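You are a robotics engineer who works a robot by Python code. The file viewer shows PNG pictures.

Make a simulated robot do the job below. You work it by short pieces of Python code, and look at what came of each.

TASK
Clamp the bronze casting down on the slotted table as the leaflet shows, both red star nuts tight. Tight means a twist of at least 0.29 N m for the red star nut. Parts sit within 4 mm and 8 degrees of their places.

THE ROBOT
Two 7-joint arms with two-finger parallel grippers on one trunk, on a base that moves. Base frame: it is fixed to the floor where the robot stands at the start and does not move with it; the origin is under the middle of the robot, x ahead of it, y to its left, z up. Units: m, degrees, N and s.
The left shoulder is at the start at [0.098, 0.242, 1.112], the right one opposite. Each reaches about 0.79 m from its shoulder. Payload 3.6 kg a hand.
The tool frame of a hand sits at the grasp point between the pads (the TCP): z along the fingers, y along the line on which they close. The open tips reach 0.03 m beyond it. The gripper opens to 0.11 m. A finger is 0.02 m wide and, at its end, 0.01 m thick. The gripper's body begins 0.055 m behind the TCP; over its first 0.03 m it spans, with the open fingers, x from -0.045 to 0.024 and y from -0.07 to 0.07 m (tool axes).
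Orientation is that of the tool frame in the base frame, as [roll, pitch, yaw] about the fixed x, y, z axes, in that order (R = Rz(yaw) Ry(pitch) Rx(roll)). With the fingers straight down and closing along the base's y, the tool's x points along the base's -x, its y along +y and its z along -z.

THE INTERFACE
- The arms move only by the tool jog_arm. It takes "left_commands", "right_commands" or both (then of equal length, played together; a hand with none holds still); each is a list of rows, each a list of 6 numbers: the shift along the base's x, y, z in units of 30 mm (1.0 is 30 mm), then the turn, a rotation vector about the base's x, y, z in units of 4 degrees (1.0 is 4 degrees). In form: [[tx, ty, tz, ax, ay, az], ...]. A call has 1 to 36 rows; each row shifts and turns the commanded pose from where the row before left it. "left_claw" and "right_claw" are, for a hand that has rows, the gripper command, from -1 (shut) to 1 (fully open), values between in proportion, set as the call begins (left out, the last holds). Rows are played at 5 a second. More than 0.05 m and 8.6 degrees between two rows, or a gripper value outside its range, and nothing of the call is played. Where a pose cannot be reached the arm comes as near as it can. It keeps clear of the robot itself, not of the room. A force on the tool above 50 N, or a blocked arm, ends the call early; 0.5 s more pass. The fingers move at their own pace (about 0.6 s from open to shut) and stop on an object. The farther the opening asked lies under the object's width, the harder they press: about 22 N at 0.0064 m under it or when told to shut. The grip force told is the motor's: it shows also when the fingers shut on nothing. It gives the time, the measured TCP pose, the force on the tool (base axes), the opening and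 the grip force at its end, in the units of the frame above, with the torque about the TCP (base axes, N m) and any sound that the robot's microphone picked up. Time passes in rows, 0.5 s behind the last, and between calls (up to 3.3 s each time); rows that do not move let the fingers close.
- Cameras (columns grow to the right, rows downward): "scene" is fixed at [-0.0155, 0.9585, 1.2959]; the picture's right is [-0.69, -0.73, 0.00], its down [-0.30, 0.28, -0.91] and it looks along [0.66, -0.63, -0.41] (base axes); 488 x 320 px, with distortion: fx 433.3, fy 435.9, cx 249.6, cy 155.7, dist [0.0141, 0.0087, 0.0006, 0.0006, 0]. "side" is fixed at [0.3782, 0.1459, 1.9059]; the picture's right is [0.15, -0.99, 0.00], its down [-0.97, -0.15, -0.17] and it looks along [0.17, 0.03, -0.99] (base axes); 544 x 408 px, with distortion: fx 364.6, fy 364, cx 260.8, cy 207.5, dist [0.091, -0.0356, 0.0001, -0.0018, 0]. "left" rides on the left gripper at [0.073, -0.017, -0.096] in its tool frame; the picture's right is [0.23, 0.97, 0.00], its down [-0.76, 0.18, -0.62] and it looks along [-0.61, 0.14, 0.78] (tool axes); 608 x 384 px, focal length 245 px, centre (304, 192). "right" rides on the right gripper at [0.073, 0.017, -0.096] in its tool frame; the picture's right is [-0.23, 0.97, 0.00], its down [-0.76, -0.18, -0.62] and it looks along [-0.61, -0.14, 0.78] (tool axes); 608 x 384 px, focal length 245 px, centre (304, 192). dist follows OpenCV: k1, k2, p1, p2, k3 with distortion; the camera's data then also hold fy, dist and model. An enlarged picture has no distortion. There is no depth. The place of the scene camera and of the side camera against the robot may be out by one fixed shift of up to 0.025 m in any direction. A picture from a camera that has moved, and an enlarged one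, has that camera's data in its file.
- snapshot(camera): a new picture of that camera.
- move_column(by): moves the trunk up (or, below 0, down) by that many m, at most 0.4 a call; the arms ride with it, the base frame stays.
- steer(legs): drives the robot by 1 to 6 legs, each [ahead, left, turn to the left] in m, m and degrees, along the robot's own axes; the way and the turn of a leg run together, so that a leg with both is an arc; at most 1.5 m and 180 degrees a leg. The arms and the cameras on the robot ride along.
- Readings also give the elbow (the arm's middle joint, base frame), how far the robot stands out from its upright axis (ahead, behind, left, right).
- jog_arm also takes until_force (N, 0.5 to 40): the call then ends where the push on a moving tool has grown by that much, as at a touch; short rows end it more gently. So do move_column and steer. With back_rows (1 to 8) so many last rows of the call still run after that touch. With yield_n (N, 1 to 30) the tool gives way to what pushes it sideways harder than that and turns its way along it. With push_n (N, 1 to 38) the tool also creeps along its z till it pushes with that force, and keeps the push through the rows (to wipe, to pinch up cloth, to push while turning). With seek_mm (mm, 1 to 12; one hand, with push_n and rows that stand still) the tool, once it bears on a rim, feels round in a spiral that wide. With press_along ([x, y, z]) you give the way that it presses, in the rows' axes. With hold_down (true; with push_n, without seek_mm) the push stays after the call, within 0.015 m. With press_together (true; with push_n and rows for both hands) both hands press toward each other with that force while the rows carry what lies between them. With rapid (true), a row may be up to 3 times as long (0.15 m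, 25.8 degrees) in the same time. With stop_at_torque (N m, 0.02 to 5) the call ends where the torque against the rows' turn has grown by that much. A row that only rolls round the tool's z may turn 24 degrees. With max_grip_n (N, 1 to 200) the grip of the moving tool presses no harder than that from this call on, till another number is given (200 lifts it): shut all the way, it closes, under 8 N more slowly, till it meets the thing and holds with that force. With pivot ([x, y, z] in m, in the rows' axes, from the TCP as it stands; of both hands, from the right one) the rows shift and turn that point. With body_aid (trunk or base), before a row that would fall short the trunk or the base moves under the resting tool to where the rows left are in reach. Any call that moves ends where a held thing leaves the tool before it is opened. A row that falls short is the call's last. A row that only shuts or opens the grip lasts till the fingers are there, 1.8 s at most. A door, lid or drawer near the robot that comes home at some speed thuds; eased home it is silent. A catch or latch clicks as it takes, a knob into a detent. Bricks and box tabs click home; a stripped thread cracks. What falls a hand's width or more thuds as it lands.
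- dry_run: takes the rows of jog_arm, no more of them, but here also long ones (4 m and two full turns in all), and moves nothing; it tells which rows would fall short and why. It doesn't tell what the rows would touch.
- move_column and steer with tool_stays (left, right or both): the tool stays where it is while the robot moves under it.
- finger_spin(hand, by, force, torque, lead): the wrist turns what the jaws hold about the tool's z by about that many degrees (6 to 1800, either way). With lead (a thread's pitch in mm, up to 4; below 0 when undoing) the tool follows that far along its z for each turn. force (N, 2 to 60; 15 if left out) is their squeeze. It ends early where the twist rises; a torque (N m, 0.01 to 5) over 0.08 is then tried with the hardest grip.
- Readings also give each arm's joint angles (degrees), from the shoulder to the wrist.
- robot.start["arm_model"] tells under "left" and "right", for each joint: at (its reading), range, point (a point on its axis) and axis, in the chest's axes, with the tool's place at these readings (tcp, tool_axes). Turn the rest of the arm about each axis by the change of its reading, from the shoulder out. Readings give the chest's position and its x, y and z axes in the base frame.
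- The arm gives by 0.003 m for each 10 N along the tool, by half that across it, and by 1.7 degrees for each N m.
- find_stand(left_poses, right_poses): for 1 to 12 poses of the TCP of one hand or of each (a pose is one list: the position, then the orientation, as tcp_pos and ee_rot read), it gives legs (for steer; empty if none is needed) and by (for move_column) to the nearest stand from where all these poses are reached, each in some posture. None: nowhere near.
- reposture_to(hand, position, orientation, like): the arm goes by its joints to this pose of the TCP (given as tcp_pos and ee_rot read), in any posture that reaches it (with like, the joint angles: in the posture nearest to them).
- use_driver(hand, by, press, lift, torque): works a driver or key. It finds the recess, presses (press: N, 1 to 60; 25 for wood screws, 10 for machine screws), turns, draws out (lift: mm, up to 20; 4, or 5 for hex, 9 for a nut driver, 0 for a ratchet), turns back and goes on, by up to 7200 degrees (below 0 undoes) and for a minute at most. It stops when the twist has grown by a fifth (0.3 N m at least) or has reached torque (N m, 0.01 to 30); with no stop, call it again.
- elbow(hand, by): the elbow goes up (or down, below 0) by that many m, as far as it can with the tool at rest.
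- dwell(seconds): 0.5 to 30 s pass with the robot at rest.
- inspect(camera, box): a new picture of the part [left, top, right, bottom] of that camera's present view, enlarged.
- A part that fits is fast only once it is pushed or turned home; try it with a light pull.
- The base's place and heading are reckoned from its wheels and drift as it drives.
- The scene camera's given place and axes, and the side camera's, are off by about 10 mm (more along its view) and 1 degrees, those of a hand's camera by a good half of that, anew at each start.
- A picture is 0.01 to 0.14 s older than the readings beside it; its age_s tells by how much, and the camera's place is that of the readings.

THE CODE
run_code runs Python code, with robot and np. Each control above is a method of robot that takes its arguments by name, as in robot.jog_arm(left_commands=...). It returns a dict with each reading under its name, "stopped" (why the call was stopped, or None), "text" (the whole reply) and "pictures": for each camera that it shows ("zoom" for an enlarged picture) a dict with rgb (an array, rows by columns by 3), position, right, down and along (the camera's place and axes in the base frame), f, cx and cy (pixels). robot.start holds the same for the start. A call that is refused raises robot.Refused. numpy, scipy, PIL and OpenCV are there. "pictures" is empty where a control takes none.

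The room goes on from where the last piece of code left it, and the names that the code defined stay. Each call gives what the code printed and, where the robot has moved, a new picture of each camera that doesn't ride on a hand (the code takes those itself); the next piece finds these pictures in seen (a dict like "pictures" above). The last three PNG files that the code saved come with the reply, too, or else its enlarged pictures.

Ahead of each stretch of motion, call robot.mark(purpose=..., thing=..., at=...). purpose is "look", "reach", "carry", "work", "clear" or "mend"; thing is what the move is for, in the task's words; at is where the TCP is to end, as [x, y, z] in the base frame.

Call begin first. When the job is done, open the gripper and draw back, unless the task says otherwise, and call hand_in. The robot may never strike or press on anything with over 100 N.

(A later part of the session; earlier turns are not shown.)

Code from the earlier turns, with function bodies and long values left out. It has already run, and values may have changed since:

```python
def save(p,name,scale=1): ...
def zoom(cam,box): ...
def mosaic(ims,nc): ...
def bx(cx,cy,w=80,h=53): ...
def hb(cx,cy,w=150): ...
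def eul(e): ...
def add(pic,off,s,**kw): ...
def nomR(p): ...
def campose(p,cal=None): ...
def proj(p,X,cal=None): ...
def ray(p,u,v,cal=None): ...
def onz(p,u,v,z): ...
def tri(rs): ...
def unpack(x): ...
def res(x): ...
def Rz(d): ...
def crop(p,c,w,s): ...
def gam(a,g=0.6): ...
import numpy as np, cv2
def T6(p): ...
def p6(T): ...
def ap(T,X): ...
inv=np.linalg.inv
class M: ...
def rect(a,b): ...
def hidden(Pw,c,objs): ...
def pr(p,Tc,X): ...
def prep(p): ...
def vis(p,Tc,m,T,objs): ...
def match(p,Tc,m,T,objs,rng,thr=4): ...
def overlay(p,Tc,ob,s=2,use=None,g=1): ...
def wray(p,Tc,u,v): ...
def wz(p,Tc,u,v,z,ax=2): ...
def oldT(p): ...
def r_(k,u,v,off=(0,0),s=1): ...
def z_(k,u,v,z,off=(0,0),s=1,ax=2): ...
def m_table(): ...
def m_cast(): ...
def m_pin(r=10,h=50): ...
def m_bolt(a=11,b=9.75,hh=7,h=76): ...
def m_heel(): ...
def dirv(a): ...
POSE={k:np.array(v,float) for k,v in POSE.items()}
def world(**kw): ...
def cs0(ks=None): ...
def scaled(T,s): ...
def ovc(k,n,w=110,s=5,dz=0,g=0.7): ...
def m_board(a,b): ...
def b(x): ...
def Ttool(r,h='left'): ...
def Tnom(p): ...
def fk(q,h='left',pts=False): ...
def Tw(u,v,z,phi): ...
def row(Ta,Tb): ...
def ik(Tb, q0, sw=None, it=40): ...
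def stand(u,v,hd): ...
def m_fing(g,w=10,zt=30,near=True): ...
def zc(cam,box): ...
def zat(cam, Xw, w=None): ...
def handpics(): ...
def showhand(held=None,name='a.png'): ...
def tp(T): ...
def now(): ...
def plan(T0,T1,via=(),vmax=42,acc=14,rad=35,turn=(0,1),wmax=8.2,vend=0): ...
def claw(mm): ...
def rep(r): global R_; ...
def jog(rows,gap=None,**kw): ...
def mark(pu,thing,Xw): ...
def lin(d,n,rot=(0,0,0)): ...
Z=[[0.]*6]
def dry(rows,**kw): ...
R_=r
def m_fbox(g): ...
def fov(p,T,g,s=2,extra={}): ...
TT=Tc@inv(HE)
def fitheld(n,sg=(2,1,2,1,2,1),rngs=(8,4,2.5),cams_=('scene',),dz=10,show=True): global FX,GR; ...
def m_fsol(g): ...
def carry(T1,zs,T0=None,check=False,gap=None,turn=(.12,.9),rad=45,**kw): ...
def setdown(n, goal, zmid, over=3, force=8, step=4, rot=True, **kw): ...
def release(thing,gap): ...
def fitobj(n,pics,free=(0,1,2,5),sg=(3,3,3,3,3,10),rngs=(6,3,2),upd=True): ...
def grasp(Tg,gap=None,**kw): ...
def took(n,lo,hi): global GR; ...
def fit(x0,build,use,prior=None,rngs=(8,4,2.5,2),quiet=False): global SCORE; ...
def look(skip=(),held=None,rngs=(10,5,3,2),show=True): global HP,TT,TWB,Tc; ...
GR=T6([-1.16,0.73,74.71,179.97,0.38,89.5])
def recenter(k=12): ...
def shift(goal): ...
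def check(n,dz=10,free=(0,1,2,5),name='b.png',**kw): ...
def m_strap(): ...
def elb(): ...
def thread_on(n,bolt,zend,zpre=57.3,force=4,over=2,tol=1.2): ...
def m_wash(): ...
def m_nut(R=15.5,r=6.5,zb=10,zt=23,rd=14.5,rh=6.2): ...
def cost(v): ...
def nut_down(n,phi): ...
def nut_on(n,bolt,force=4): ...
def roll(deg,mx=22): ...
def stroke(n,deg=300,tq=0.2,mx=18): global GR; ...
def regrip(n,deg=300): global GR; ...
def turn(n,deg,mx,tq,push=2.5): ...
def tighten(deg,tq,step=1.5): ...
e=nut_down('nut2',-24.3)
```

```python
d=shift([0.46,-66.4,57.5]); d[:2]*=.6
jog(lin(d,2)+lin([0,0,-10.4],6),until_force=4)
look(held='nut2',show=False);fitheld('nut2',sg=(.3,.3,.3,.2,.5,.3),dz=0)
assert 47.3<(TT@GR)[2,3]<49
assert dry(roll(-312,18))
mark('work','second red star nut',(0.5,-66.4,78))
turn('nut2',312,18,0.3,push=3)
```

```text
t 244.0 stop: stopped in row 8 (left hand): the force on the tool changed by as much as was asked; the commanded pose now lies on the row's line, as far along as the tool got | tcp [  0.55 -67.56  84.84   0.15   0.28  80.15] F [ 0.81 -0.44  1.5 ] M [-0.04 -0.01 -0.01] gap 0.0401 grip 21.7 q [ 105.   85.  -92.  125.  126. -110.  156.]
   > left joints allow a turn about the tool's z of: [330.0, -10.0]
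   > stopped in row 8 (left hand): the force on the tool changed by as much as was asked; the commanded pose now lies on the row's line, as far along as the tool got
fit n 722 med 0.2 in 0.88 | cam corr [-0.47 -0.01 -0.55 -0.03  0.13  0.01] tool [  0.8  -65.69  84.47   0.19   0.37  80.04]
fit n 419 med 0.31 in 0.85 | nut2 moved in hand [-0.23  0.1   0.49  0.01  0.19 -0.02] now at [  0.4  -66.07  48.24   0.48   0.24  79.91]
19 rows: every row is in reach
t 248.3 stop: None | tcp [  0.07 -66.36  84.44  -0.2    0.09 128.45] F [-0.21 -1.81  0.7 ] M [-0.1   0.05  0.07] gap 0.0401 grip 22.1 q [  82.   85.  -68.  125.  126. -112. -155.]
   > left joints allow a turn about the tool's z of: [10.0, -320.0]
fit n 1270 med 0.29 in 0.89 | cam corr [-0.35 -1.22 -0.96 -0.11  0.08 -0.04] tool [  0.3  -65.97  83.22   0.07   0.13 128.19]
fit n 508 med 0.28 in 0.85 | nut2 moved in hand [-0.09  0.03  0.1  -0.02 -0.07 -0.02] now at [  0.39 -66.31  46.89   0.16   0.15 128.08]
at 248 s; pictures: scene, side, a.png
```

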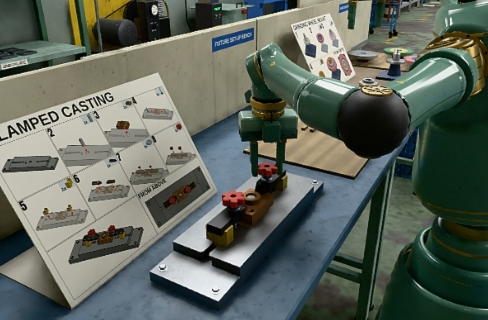

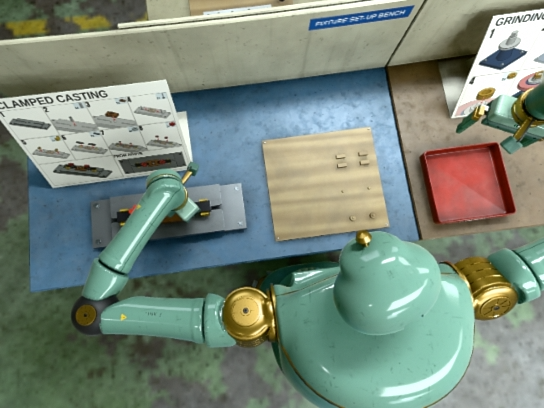

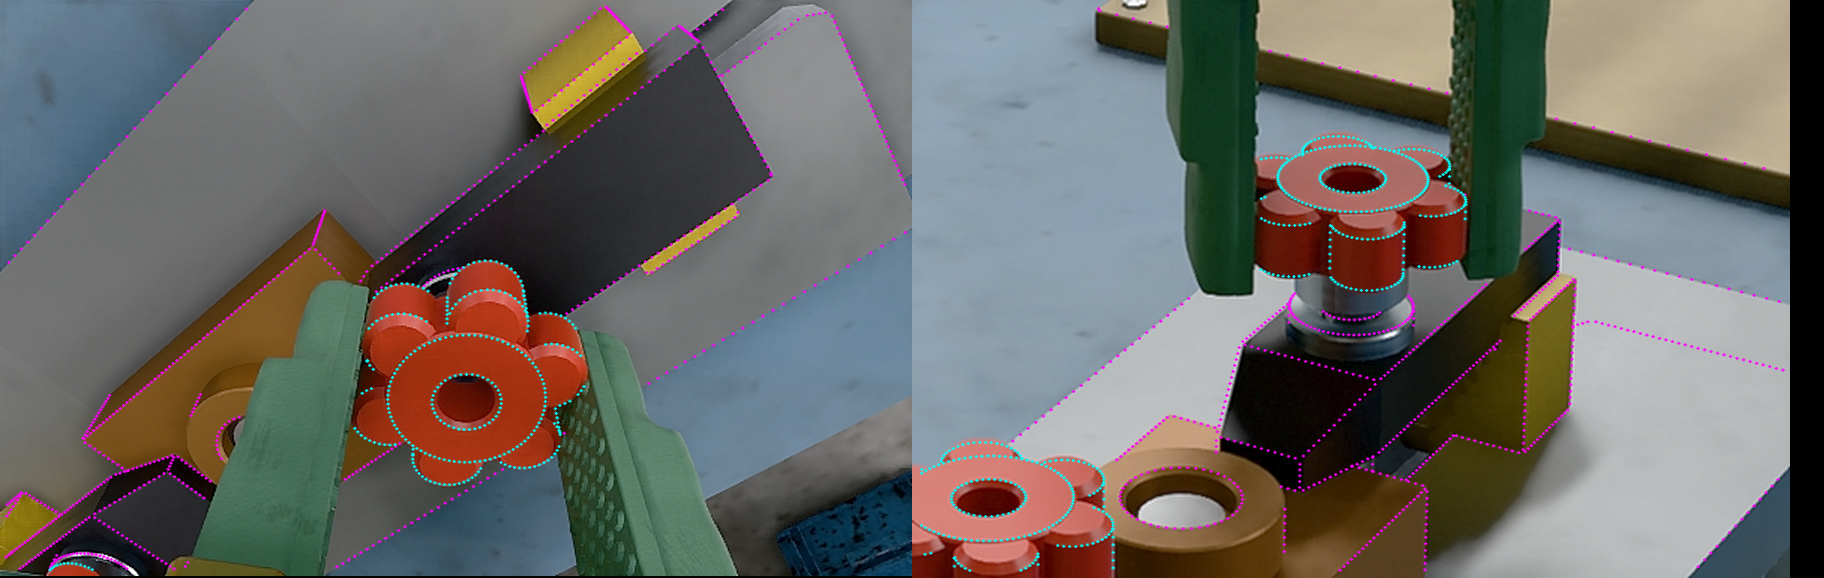

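```python
tot=312
for k in range(3):
    regrip('nut2')
    deg=min(300,R_['left_joint angles'][6]+160)
    s=turn('nut2',deg,18,0.15); tot+=deg
    print('== total',tot,'z',(TT@GR)[2,3])
    if s: break
```

```text
t 248.9 stop: None | tcp [ -0.14 -65.83  84.04   0.02   0.14 128.35] F [ 1.1  -0.52 -0.3 ] M [ 0.    0.   -0.02] gap 0.053 grip 0.1 q [  82.   85.  -68.  125.  126. -112. -155.]
   > left_mean force: [-0.24, -0.88, 0.43]
   > left joints allow a turn about the tool's z of: [10.0, -320.0]
t 252.1 stop: None | tcp [  0.65 -65.95  83.04   0.17   0.15  68.75] F [-0.23  0.27 -0.4 ] M [-0.01  0.01 -0.01] gap 0.053 grip 0.0 q [  90.   85.  -77.  125.  126. -112.  145.]
   > left joints allow a turn about the tool's z of: [310.0, -20.0]
fit n 746 med 0.28 in 0.86 | cam corr [-0.27  0.6   0.01 -0.02  0.14  0.11] tool [  0.43 -64.84  82.97   0.21   0.38  68.57]
fit n 503 med 0.28 in 0.87 | nut2 [  0.19 -66.4   46.85   0.     0.   128.11]
nut in tool [ 1.56 -0.5  19.11] 120.46545865337788
t 253.1 stop: None | tcp [  0.69 -65.99  82.73   0.03   0.63  68.85] F [-0.67 -0.54  1.  ] M [ 0.01  0.05 -0.03] gap 0.0397 grip 22.0 q [  90.   85.  -77.  125.  126. -112.  145.]
   > left_mean force: [-0.29, -0.22, -0.04]
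   > left joints allow a turn about the tool's z of: [310.0, -20.0]
t 257.5 stop: None | tcp [ -0.75 -66.31  80.33  -0.69   0.22 128.45] F [-0.96 -1.91  2.  ] M [-0.25  0.1   0.02] gap 0.0397 grip 22.4 q [  70.   85.  -56.  125.  126. -113. -155.]
   > left joints allow a turn about the tool's z of: [20.0, -320.0]
fit n 1149 med 0.3 in 0.82 | cam corr [ 0.5  -0.26  0.07 -0.17  0.04 -0.08] tool [  0.01 -65.74  81.3   -0.54   0.35 128.2 ]
fit n 505 med 0.35 in 0.86 | nut2 moved in hand [-0.45  0.64 -0.54  0.07 -0.49 -0.44] now at [   0.41  -66.85   45.73   -0.14   -0.22 -171.82]
== total 612 z 45.725291238297736
t 258.4 stop: None | tcp [ -1.21 -65.71  81.23   0.16   0.12 128.35] F [ 0.37 -0.52  0.  ] M [-0.   -0.01  0.  ] gap 0.0533 grip 0.0 q [  70.   85.  -56.  125.  126. -114. -154.]
   > left_mean force: [0.13, -0.7, 0.11]
   > left joints allow a turn about the tool's z of: [20.0, -320.0]
t 261.6 stop: None | tcp [ -1.12 -65.74  81.03   0.24   0.34  68.65] F [-0.54 -0.78  0.8 ] M [-0.    0.02  0.01] gap 0.0533 grip 0.1 q [  75.   85.  -61.  125.  126. -114.  146.]
   > left joints allow a turn about the tool's z of: [320.0, -20.0]
fit n 691 med 0.33 in 0.8 | cam corr [ 0.6   0.1  -0.48 -0.03  0.1   0.02] tool [  0.46 -65.    80.17   0.25   0.53  68.52]
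fit n 496 med 0.29 in 0.88 | nut2 [   0.26  -66.47   45.56    0.      0.   -171.78]
nut in tool [ 1.45 -0.54 17.6 ] 60.298704809637805
t 262.2 stop: None | tcp [ -1.59 -65.84  80.86  -0.09   0.04  68.65] F [ 0.49 -1.18  0.3 ] M [-0.03 -0.1  -0.01] gap 0.0397 grip 21.5 q [  74.   85.  -61.  126.  126. -113.  145.]
   > left_mean force: [0.89, -0.43, 0.09]
   > left joints allow a turn about the tool's z of: [320.0, -20.0]
t 266.3 stop: None | tcp [ -1.43 -65.68  77.96  -0.42   0.05 128.15] F [-0.85 -0.8   2.1 ] M [-0.17  0.09  0.03] gap 0.0397 grip 21.8 q [  55.   84.  -41.  126.  126. -115. -154.]
   > left joints allow a turn about the tool's z of: [20.0, -320.0]
fit n 1128 med 0.34 in 0.81 | cam corr [ 0.21 -1.74  0.25 -0.18  0.06  0.06] tool [ -0.51 -65.64  78.86  -0.38   0.08 128.17]
fit n 507 med 0.26 in 0.85 | nut2 moved in hand [-0.34  0.58 -0.18 -0.07 -0.26 -0.36] now at [   0.2   -66.62   44.44    0.13    0.17 -111.76]
== total 912 z 44.43825127541646
t 266.8 stop: None | tcp [ -0.09 -64.61  78.46  -0.03   0.36 128.35] F [ 0.07 -0.12  0.3 ] M [-0.02  0.01  0.03] gap 0.0528 grip 0.1 q [  56.   83.  -41.  125.  126. -117. -153.]
   > left_mean force: [-0.25, -0.61, 0.62]
   > left joints allow a turn about the tool's z of: [20.0, -320.0]
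t 270.1 stop: None | tcp [ -0.49 -64.91  78.36   0.15   0.37  68.65] F [ 0.65 -0.29  0.2 ] M [-0.04  0.01  0.01] gap 0.0528 grip 0.0 q [  67.   84.  -53.  126.  126. -114.  146.]
   > left joints allow a turn about the tool's z of: [320.0, -20.0]
fit n 669 med 0.3 in 0.79 | cam corr [-0.52 -0.95 -0.26  0.01  0.15  0.03] tool [ -0.36 -65.27  77.88   0.21   0.52  68.6 ]
fit n 506 med 0.3 in 0.85 | nut2 [   0.21  -66.54   44.39    0.      0.   -111.76]
nut in tool [ 0.98 -1.16 16.48] 0.3565543142989944
t 271.0 stop: None | tcp [ -1.53 -66.45  78.38   0.31   0.52  68.55] F [-0.76 -0.82  2.  ] M [0.   0.08 0.03] gap 0.04 grip 22.3 q [  67.   84.  -53.  125.  126. -115.  147.]
   > left_mean force: [-0.08, -0.1, 1.05]
   > left joints allow a turn about the tool's z of: [320.0, -20.0]
t 275.1 stop: None | tcp [ -0.71 -67.94  77.38  -0.31   0.39 128.25] F [ 0.3  -1.13  3.9 ] M [-0.18  0.04  0.06] gap 0.04 grip 22.1 q [  47.   82.  -32.  126.  127. -119. -152.]
   > left joints allow a turn about the tool's z of: [50.0, -320.0]
fit n 1085 med 0.33 in 0.8 | cam corr [-0.18 -0.26 -0.07 -0.19  0.11 -0.07] tool [ -0.17 -66.54  76.91  -0.19   0.35 128.2 ]
fit n 498 med 0.29 in 0.86 | nut2 moved in hand [-0.47  1.24  0.22  0.07 -0.12 -0.62] now at [ -0.   -66.96  43.2    0.23   0.19 -51.53]
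== total 1212 z 43.204173068657596
at 275 s; pictures: scene, side, a.png
```

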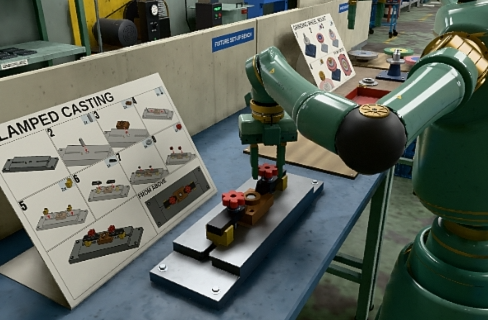

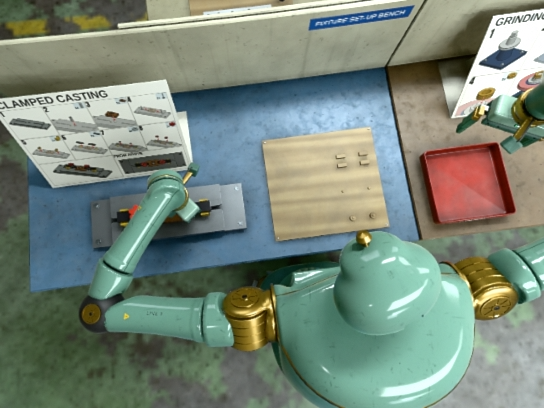

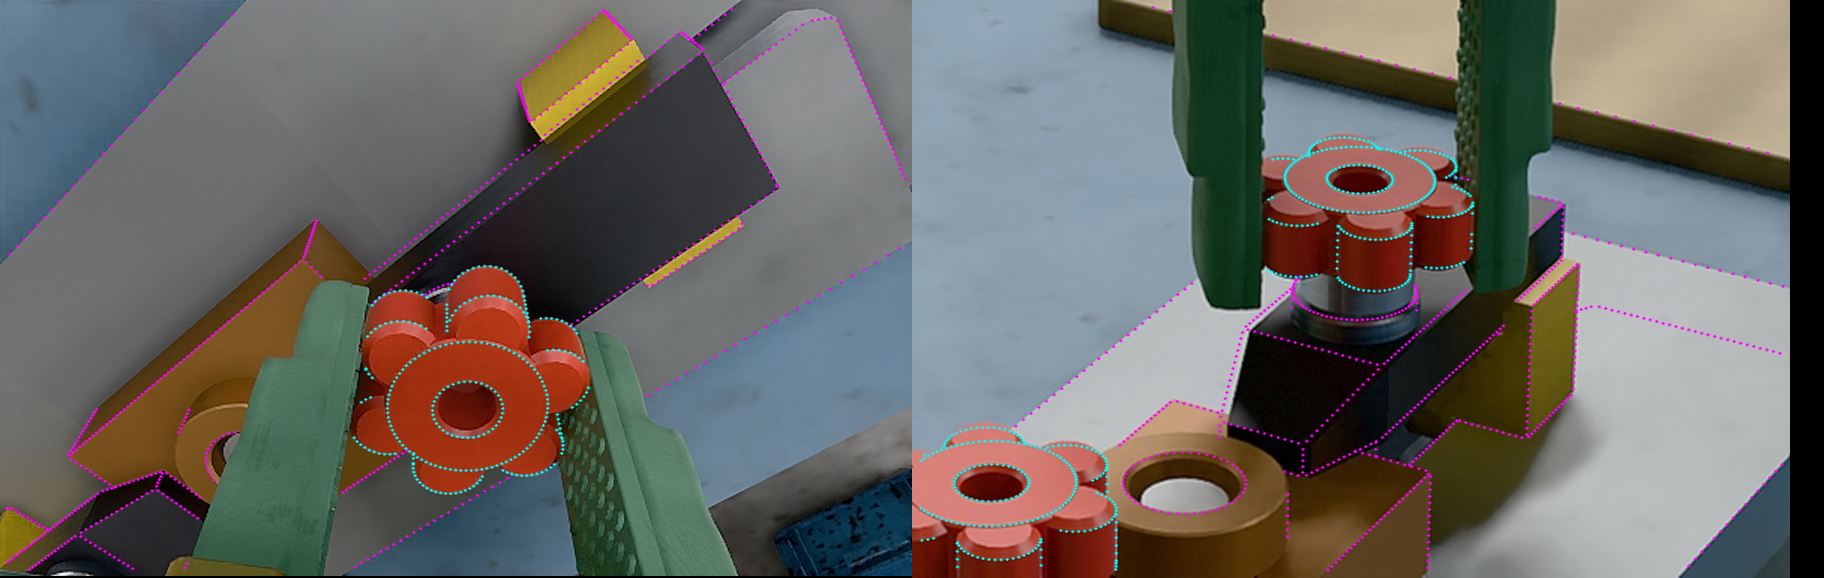

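```python
fitobj('strap1',HP+FX,free=(0,1,5))
regrip('nut2')
deg=min(308,R_['left_joint angles'][6]+163)
print(turn('nut2',deg,8.9,0.42,push=None))
```

```text
fit n 378 med 0.09 in 1.0 | strap1 [  0.03 -66.85  22.02   0.     0.    90.99]
t 275.6 stop: None | tcp [ -1.09 -66.37  73.94  -0.25   0.31 128.05] F [ 0.04 -0.22 -0.1 ] M [0.   0.01 0.04] gap 0.0528 grip 0.1 q [  47.   82.  -32.  125.  126. -118. -152.]
   > left_mean force: [0.36, -0.63, 1.19]
   > left joints allow a turn about the tool's z of: [50.0, -320.0]
t 278.9 stop: None | tcp [ -2.98 -66.04  74.74   0.11   0.28  68.55] F [0.89 0.58 0.5 ] M [ 0.03 -0.01 -0.04] gap 0.0528 grip 0.1 q [  62.   84.  -49.  126.  125. -114.  146.]
   > left joints allow a turn about the tool's z of: [350.0, -20.0]
fit n 684 med 0.17 in 0.89 | cam corr [ 0.55 -0.31  0.23  0.    0.12  0.06] tool [ -1.38 -65.25  74.97   0.05   0.4   68.54]
fit n 512 med 0.27 in 0.88 | nut2 [  0.16 -66.39  43.12   0.     0.   -51.73]
nut in tool [ 0.47 -1.95 14.83] -59.7332160195022
Traceback (most recent call last):
  File "code74", line 2, in <module>
    regrip('nut2')
    ~~~~~~^^^^^^^^
  File "code65", line 9, in regrip
    assert np.hypot(*e[:2])<1.7
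           ^^^^^^^^^^^^^^^^^^^^
AssertionError
at 279 s; pictures: scene, side, 704_zoom.png, 705_zoom.png, 706_zoom.png
```

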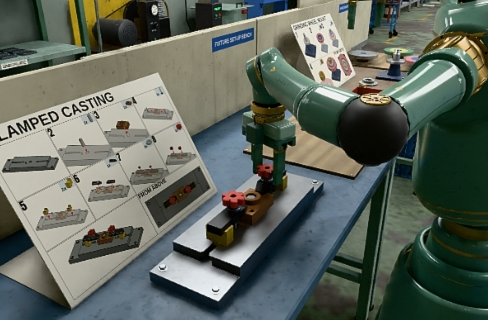

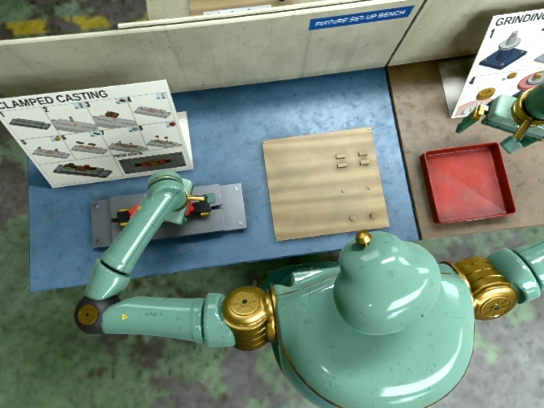

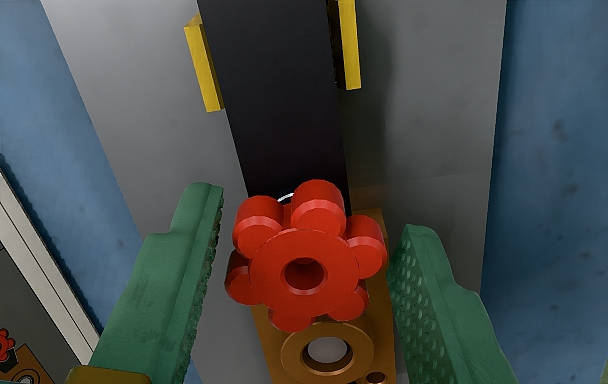

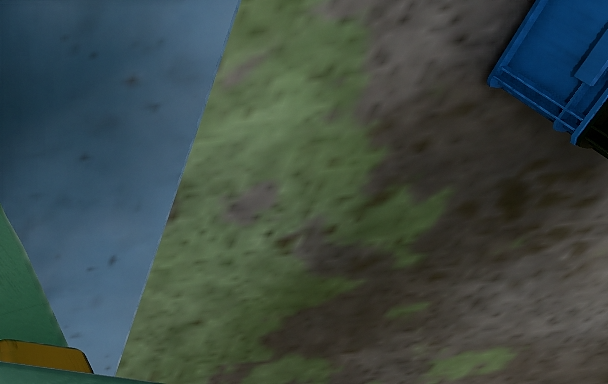

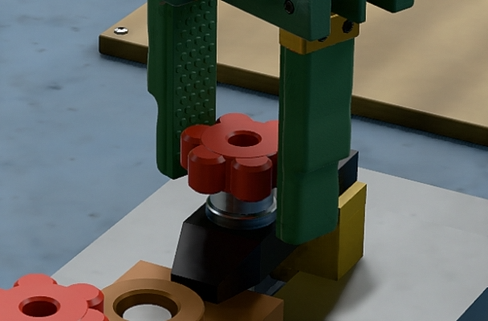

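```python
jog(lin([1.3,-0.9,1.5],1))
look(skip=['nut2'],show=False)
GR=inv(TT)@T6(POSE['nut2']); e=ap(GR,[0,0,17]); print('nut in tool',e)
assert np.hypot(*e[:2])<1.6
jog(Z,left_claw=-1); assert 0.038<R_['left_finger_gap']<0.0425
deg=min(306,R_['left_joint angles'][6]+163)
print(turn('nut2',deg,8.9,0.42,push=None))
```

```text
t 279.6 stop: None | tcp [ -0.73 -66.72  76.84  -0.17   0.39  68.25] F [-0.37 -0.21  0.5 ] M [-0.    0.02 -0.02] gap 0.0528 grip 0.1 q [  63.   84.  -49.  125.  126. -115.  146.]
   > left joints allow a turn about the tool's z of: [350.0, -20.0]
fit n 684 med 0.19 in 0.89 | cam corr [ 0.57 -0.03 -0.41 -0.01  0.21  0.02] tool [  0.39 -65.99  76.58  -0.03   0.38  68.24]
nut in tool [ 0.4  -0.03 16.46]
t 280.1 stop: None | tcp [ -0.55 -66.75  76.82  -0.11   0.26  68.25] F [0.98 0.87 1.3 ] M [ 0.07 -0.04  0.  ] gap 0.0399 grip 22.1 q [  63.   84.  -49.  126.  126. -115.  146.]
   > left_mean force: [-0.48, 0.58, 0.73]
   > left joints allow a turn about the tool's z of: [350.0, -20.0]
t 289.6 stop: None | tcp [ -0.97 -66.74  76.62  -0.05   0.44 123.15] F [-5.21 -1.84 -0.2 ] M [0.06 0.04 0.39] gap 0.0399 grip 22.7 q [  44.   80.  -28.  125.  127. -121. -156.]
   > left joints allow a turn about the tool's z of: [40.0, -330.0]
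fit n 1066 med 0.17 in 0.93 | cam corr [-0.24 -0.3   0.27 -0.07  0.13 -0.09] tool [ -0.01 -65.99  76.5    0.03   0.32 123.11]
fit n 503 med 0.25 in 0.86 | nut2 moved in hand [ 0.16  0.14  0.14 -0.06  0.28 -0.28] now at [  0.1  -66.45  42.9    0.1    0.02   3.42]
None
at 290 s; pictures: scene, side, a.png
```

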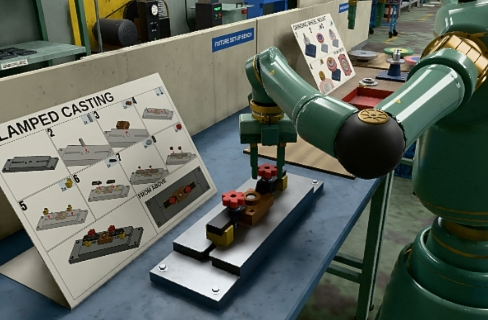

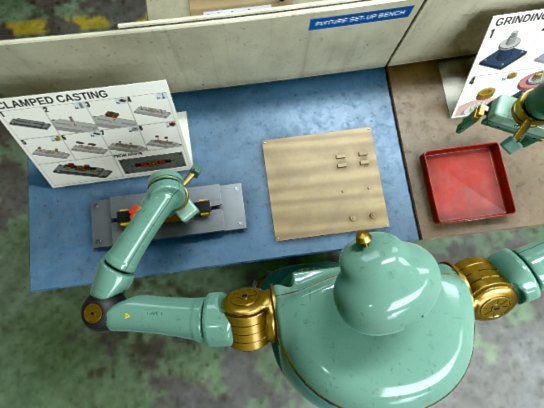

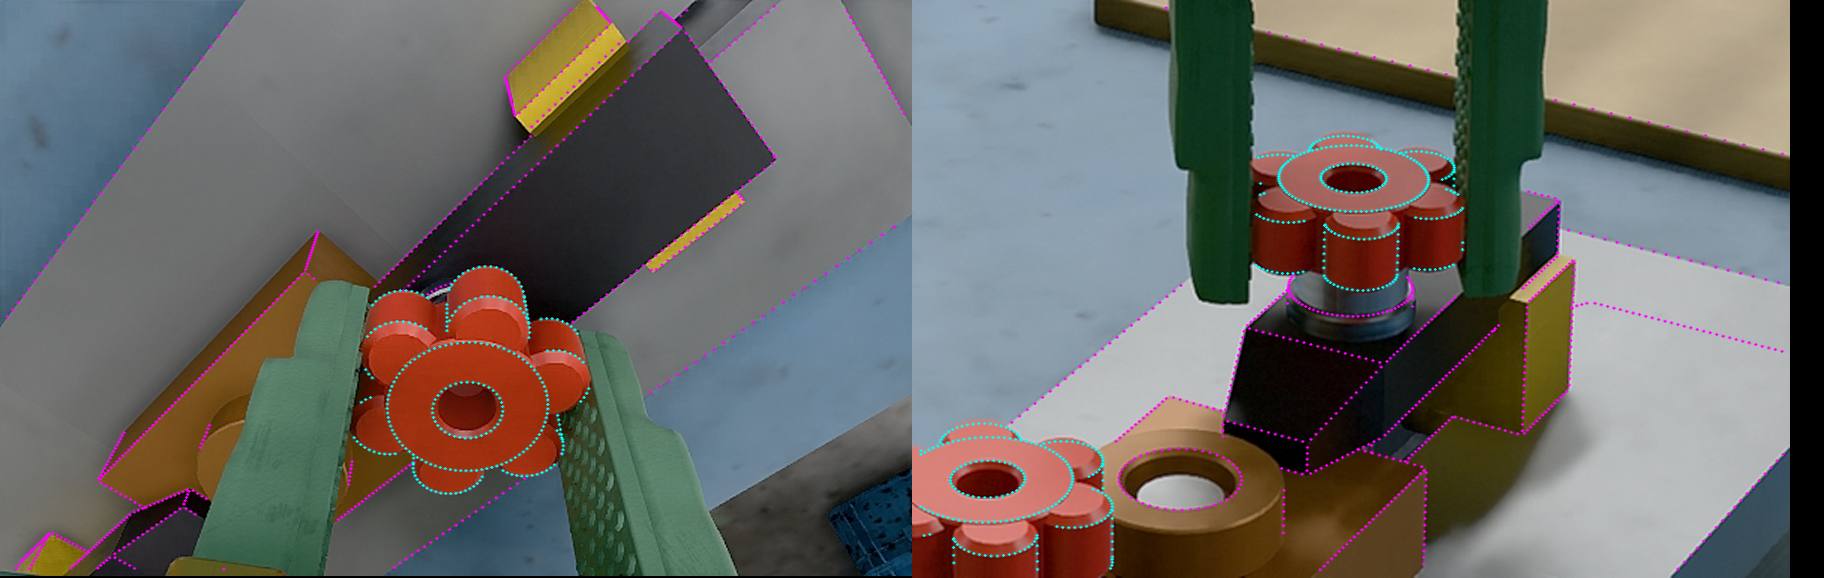

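```python
r=tighten(9,0.15,3)
look(held='nut2',show=False);fitheld('nut2',sg=(.7,.7,.5,.2,.5,3),dz=0)
```

```text
t 290.5 stop: None | tcp [ -0.98 -66.84  76.64   0.1    0.26 114.25] F [-2.06 -0.66  0.1 ] M [ 0.02 -0.04  0.44] gap 0.0399 grip 21.7 q [  43.   80.  -26.  125.  128. -122. -164.]
   > left joints allow a turn about the tool's z of: [30.0, -340.0]
fit n 948 med 0.16 in 0.92 | cam corr [ 0.37 -0.09  0.21 -0.11  0.11 -0.05] tool [  0.05 -65.98  76.44   0.06   0.33 114.21]
fit n 486 med 0.24 in 0.89 | nut2 moved in hand [ 0.03 -0.05 -0.03  0.01  0.06  0.05] now at [  0.14 -66.48  42.88   0.03   0.01  -5.53]
at 291 s; pictures: scene, side, a.png
```

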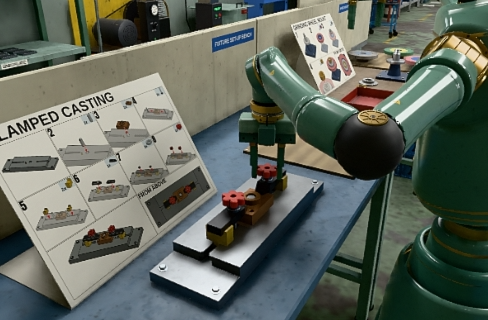

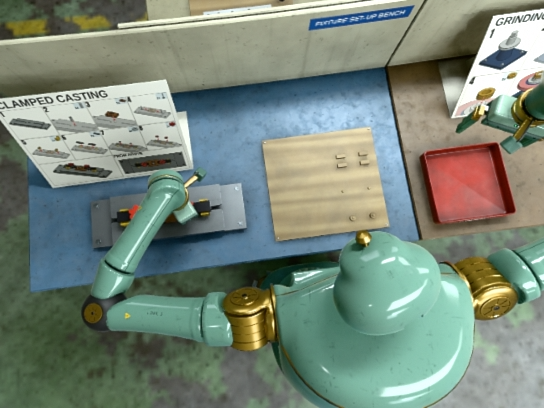

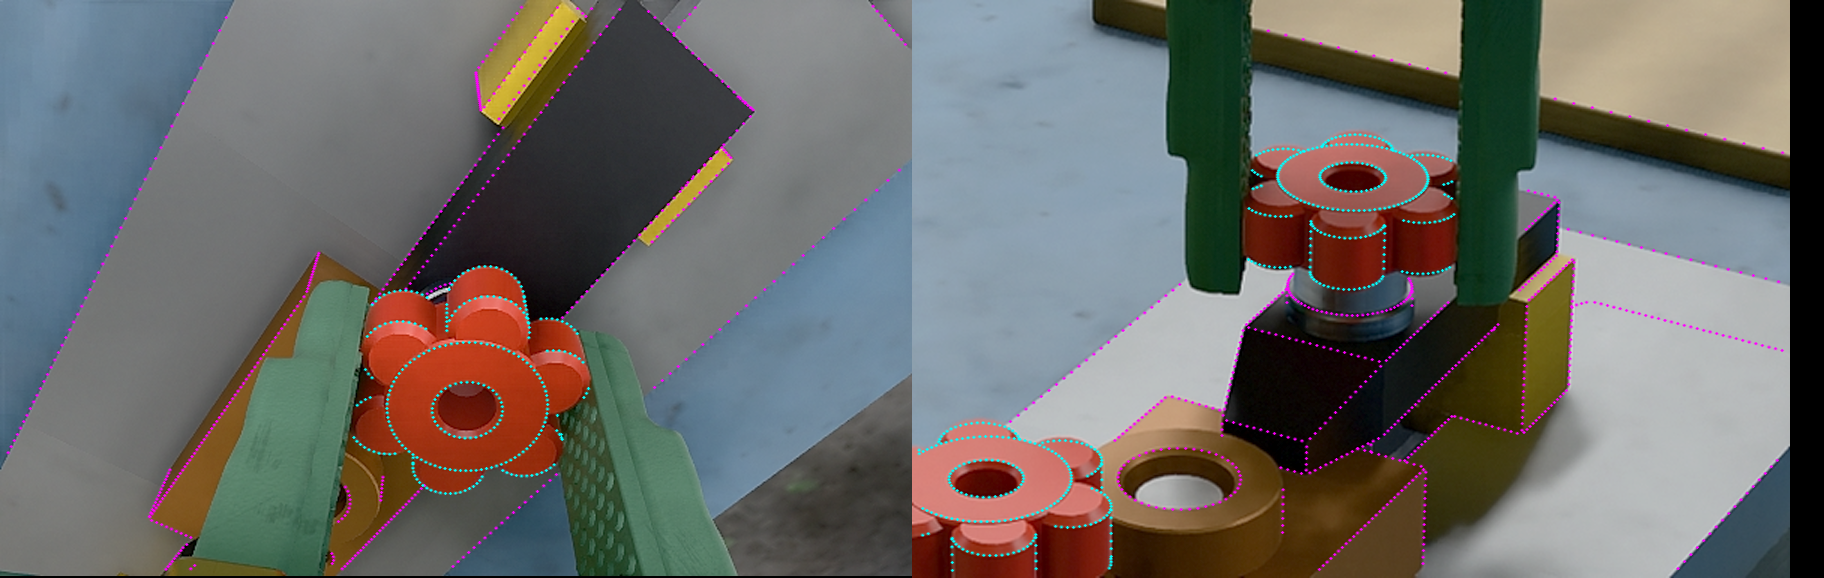

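```python
POSE['nut2']=np.array([0.14,-66.5,43,0,0,-5.5])
mark('clear','second red star nut',(0,-90,200))
jog(Z,gap=110)
T1=TT.copy();T1[:3,3]=[10,-100,200];T1[:3,:3]=Rz(10)@TT[:3,:3]
rows=plan(TT,T1,via=[(*TT[:2,3],150)],vmax=30,turn=(.4,1))
assert dry(rows); jog(rows)
look(show=False)
pics=HP+[zat('scene',[0,v,25]) for v in(100,0,-90)]+[zat('side',[0,v,25]) for v in(80,-80)]
for n in ['cast','heel1','heel2','strap2','strap1','nut1','nut2']:
    fitobj(n,pics,free=(0,1,2,3,4,5),rngs=(4,2.5,2))
for n in ['boltA','w1','w2']:
    try: fitobj(n,pics,free=(0,1),rngs=(4,2.5,2))
    except Exception as ex: print(n,ex)
save(zat('scene',[0,20,20],150),'a.png',2.5);save(overlay(HP[2],Tc,world(),1.8,g=.75),'b.png')
```

```text
t 291.6 stop: None | tcp [ -0.31 -67.09  77.23   0.14   0.17 113.35] F [-0.78  0.54 -0.8 ] M [-0.01  0.01  0.  ] gap 0.1096 grip 0.1 q [  43.   80.  -26.  125.  128. -122. -165.]
   > left_mean force: [-0.91, -0.48, -0.86]
   > left joints allow a turn about the tool's z of: [30.0, -340.0]
7 rows: every row is in reach
t 293.4 stop: None | tcp [  10.11 -101.27  199.93    0.22    0.03  123.65] F [-0.25 -0.14 -1.  ] M [-0.    0.02 -0.01] gap 0.1096 grip 0.0 q [  94.   74.  -56.  122.  163. -149. -125.]
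   > left joints allow a turn about the tool's z of: [40.0, -320.0]
fit n 3082 med 0.16 in 0.89 | cam corr [ 0.67 -0.88  0.47 -0.08 -0.05 -0.06] tool [  10.55 -100.21  200.58    0.14    0.05  123.47]
fit n 1288 med 0.1 in 0.92 | cast [  0.17   0.23   0.07   0.02   0.   -89.83]
fit n 130 med 0.35 in 0.88 | heel1 [  0.48 112.43   0.32  -0.8   -0.29  -0.01]
fit n 531 med 0.28 in 0.82 | heel2 [   0.56 -112.03    0.14   -0.27   -0.14    0.19]
fit n 726 med 0.08 in 0.99 | strap2 [  0.13  65.75  22.02   0.03  -0.05 -90.6 ]
fit n 861 med 0.11 in 0.9 | strap1 [ -0.04 -66.84  21.9   -0.04  -0.09  90.85]
fit n 979 med 0.2 in 0.89 | nut1 [ 0.03 66.43 42.97 -0.24 -0.12  6.49]
fit n 1244 med 0.29 in 0.87 | nut2 [  0.2  -66.6   42.95  -0.19  -0.29  -5.73]
fit n 12 med 0.35 in 0.92 | boltA [  0.75  65.74 -19.93   0.     0.    90.  ]
fit n 130 med 0.42 in 0.76 | w1 [-0.38 67.1  38.    0.    0.    0.  ]
fit n 108 med 0.31 in 0.76 | w2 [  0.26 -66.39  38.     0.     0.     0.  ]
at 293 s; pictures: scene, side, a.png, b.png
```

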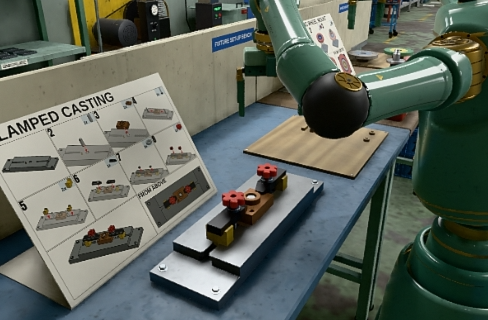

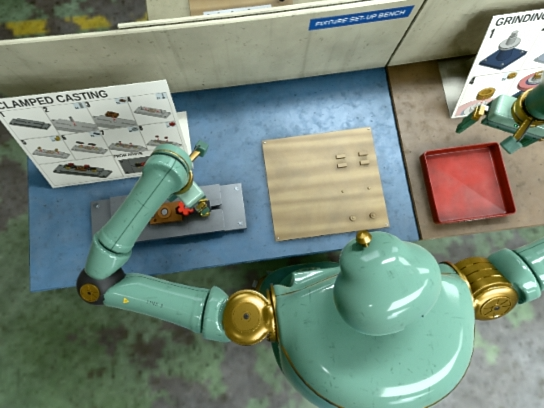

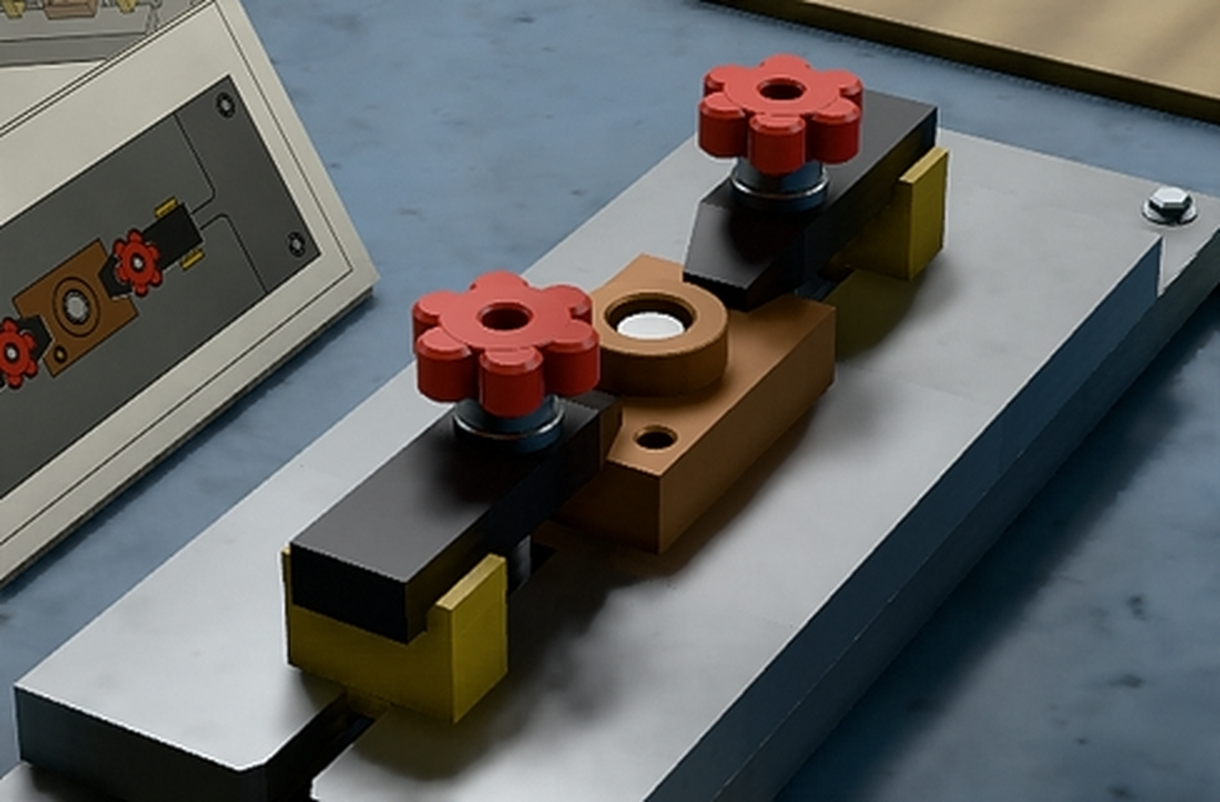

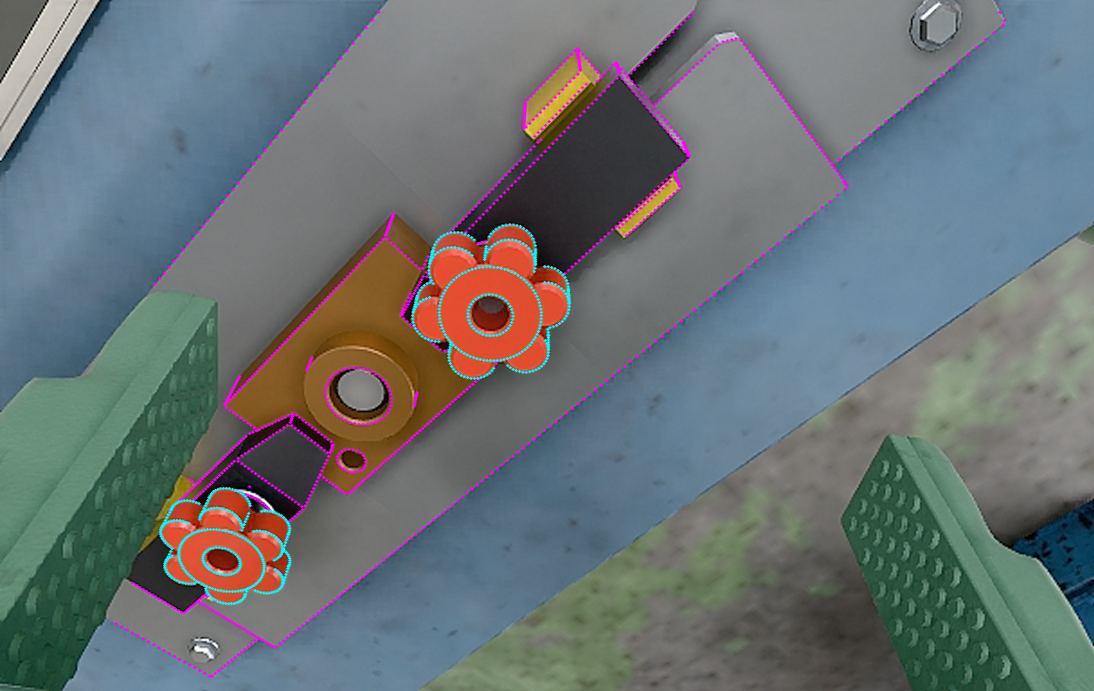

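Request:
hand_in()

```text
Handed in.
```

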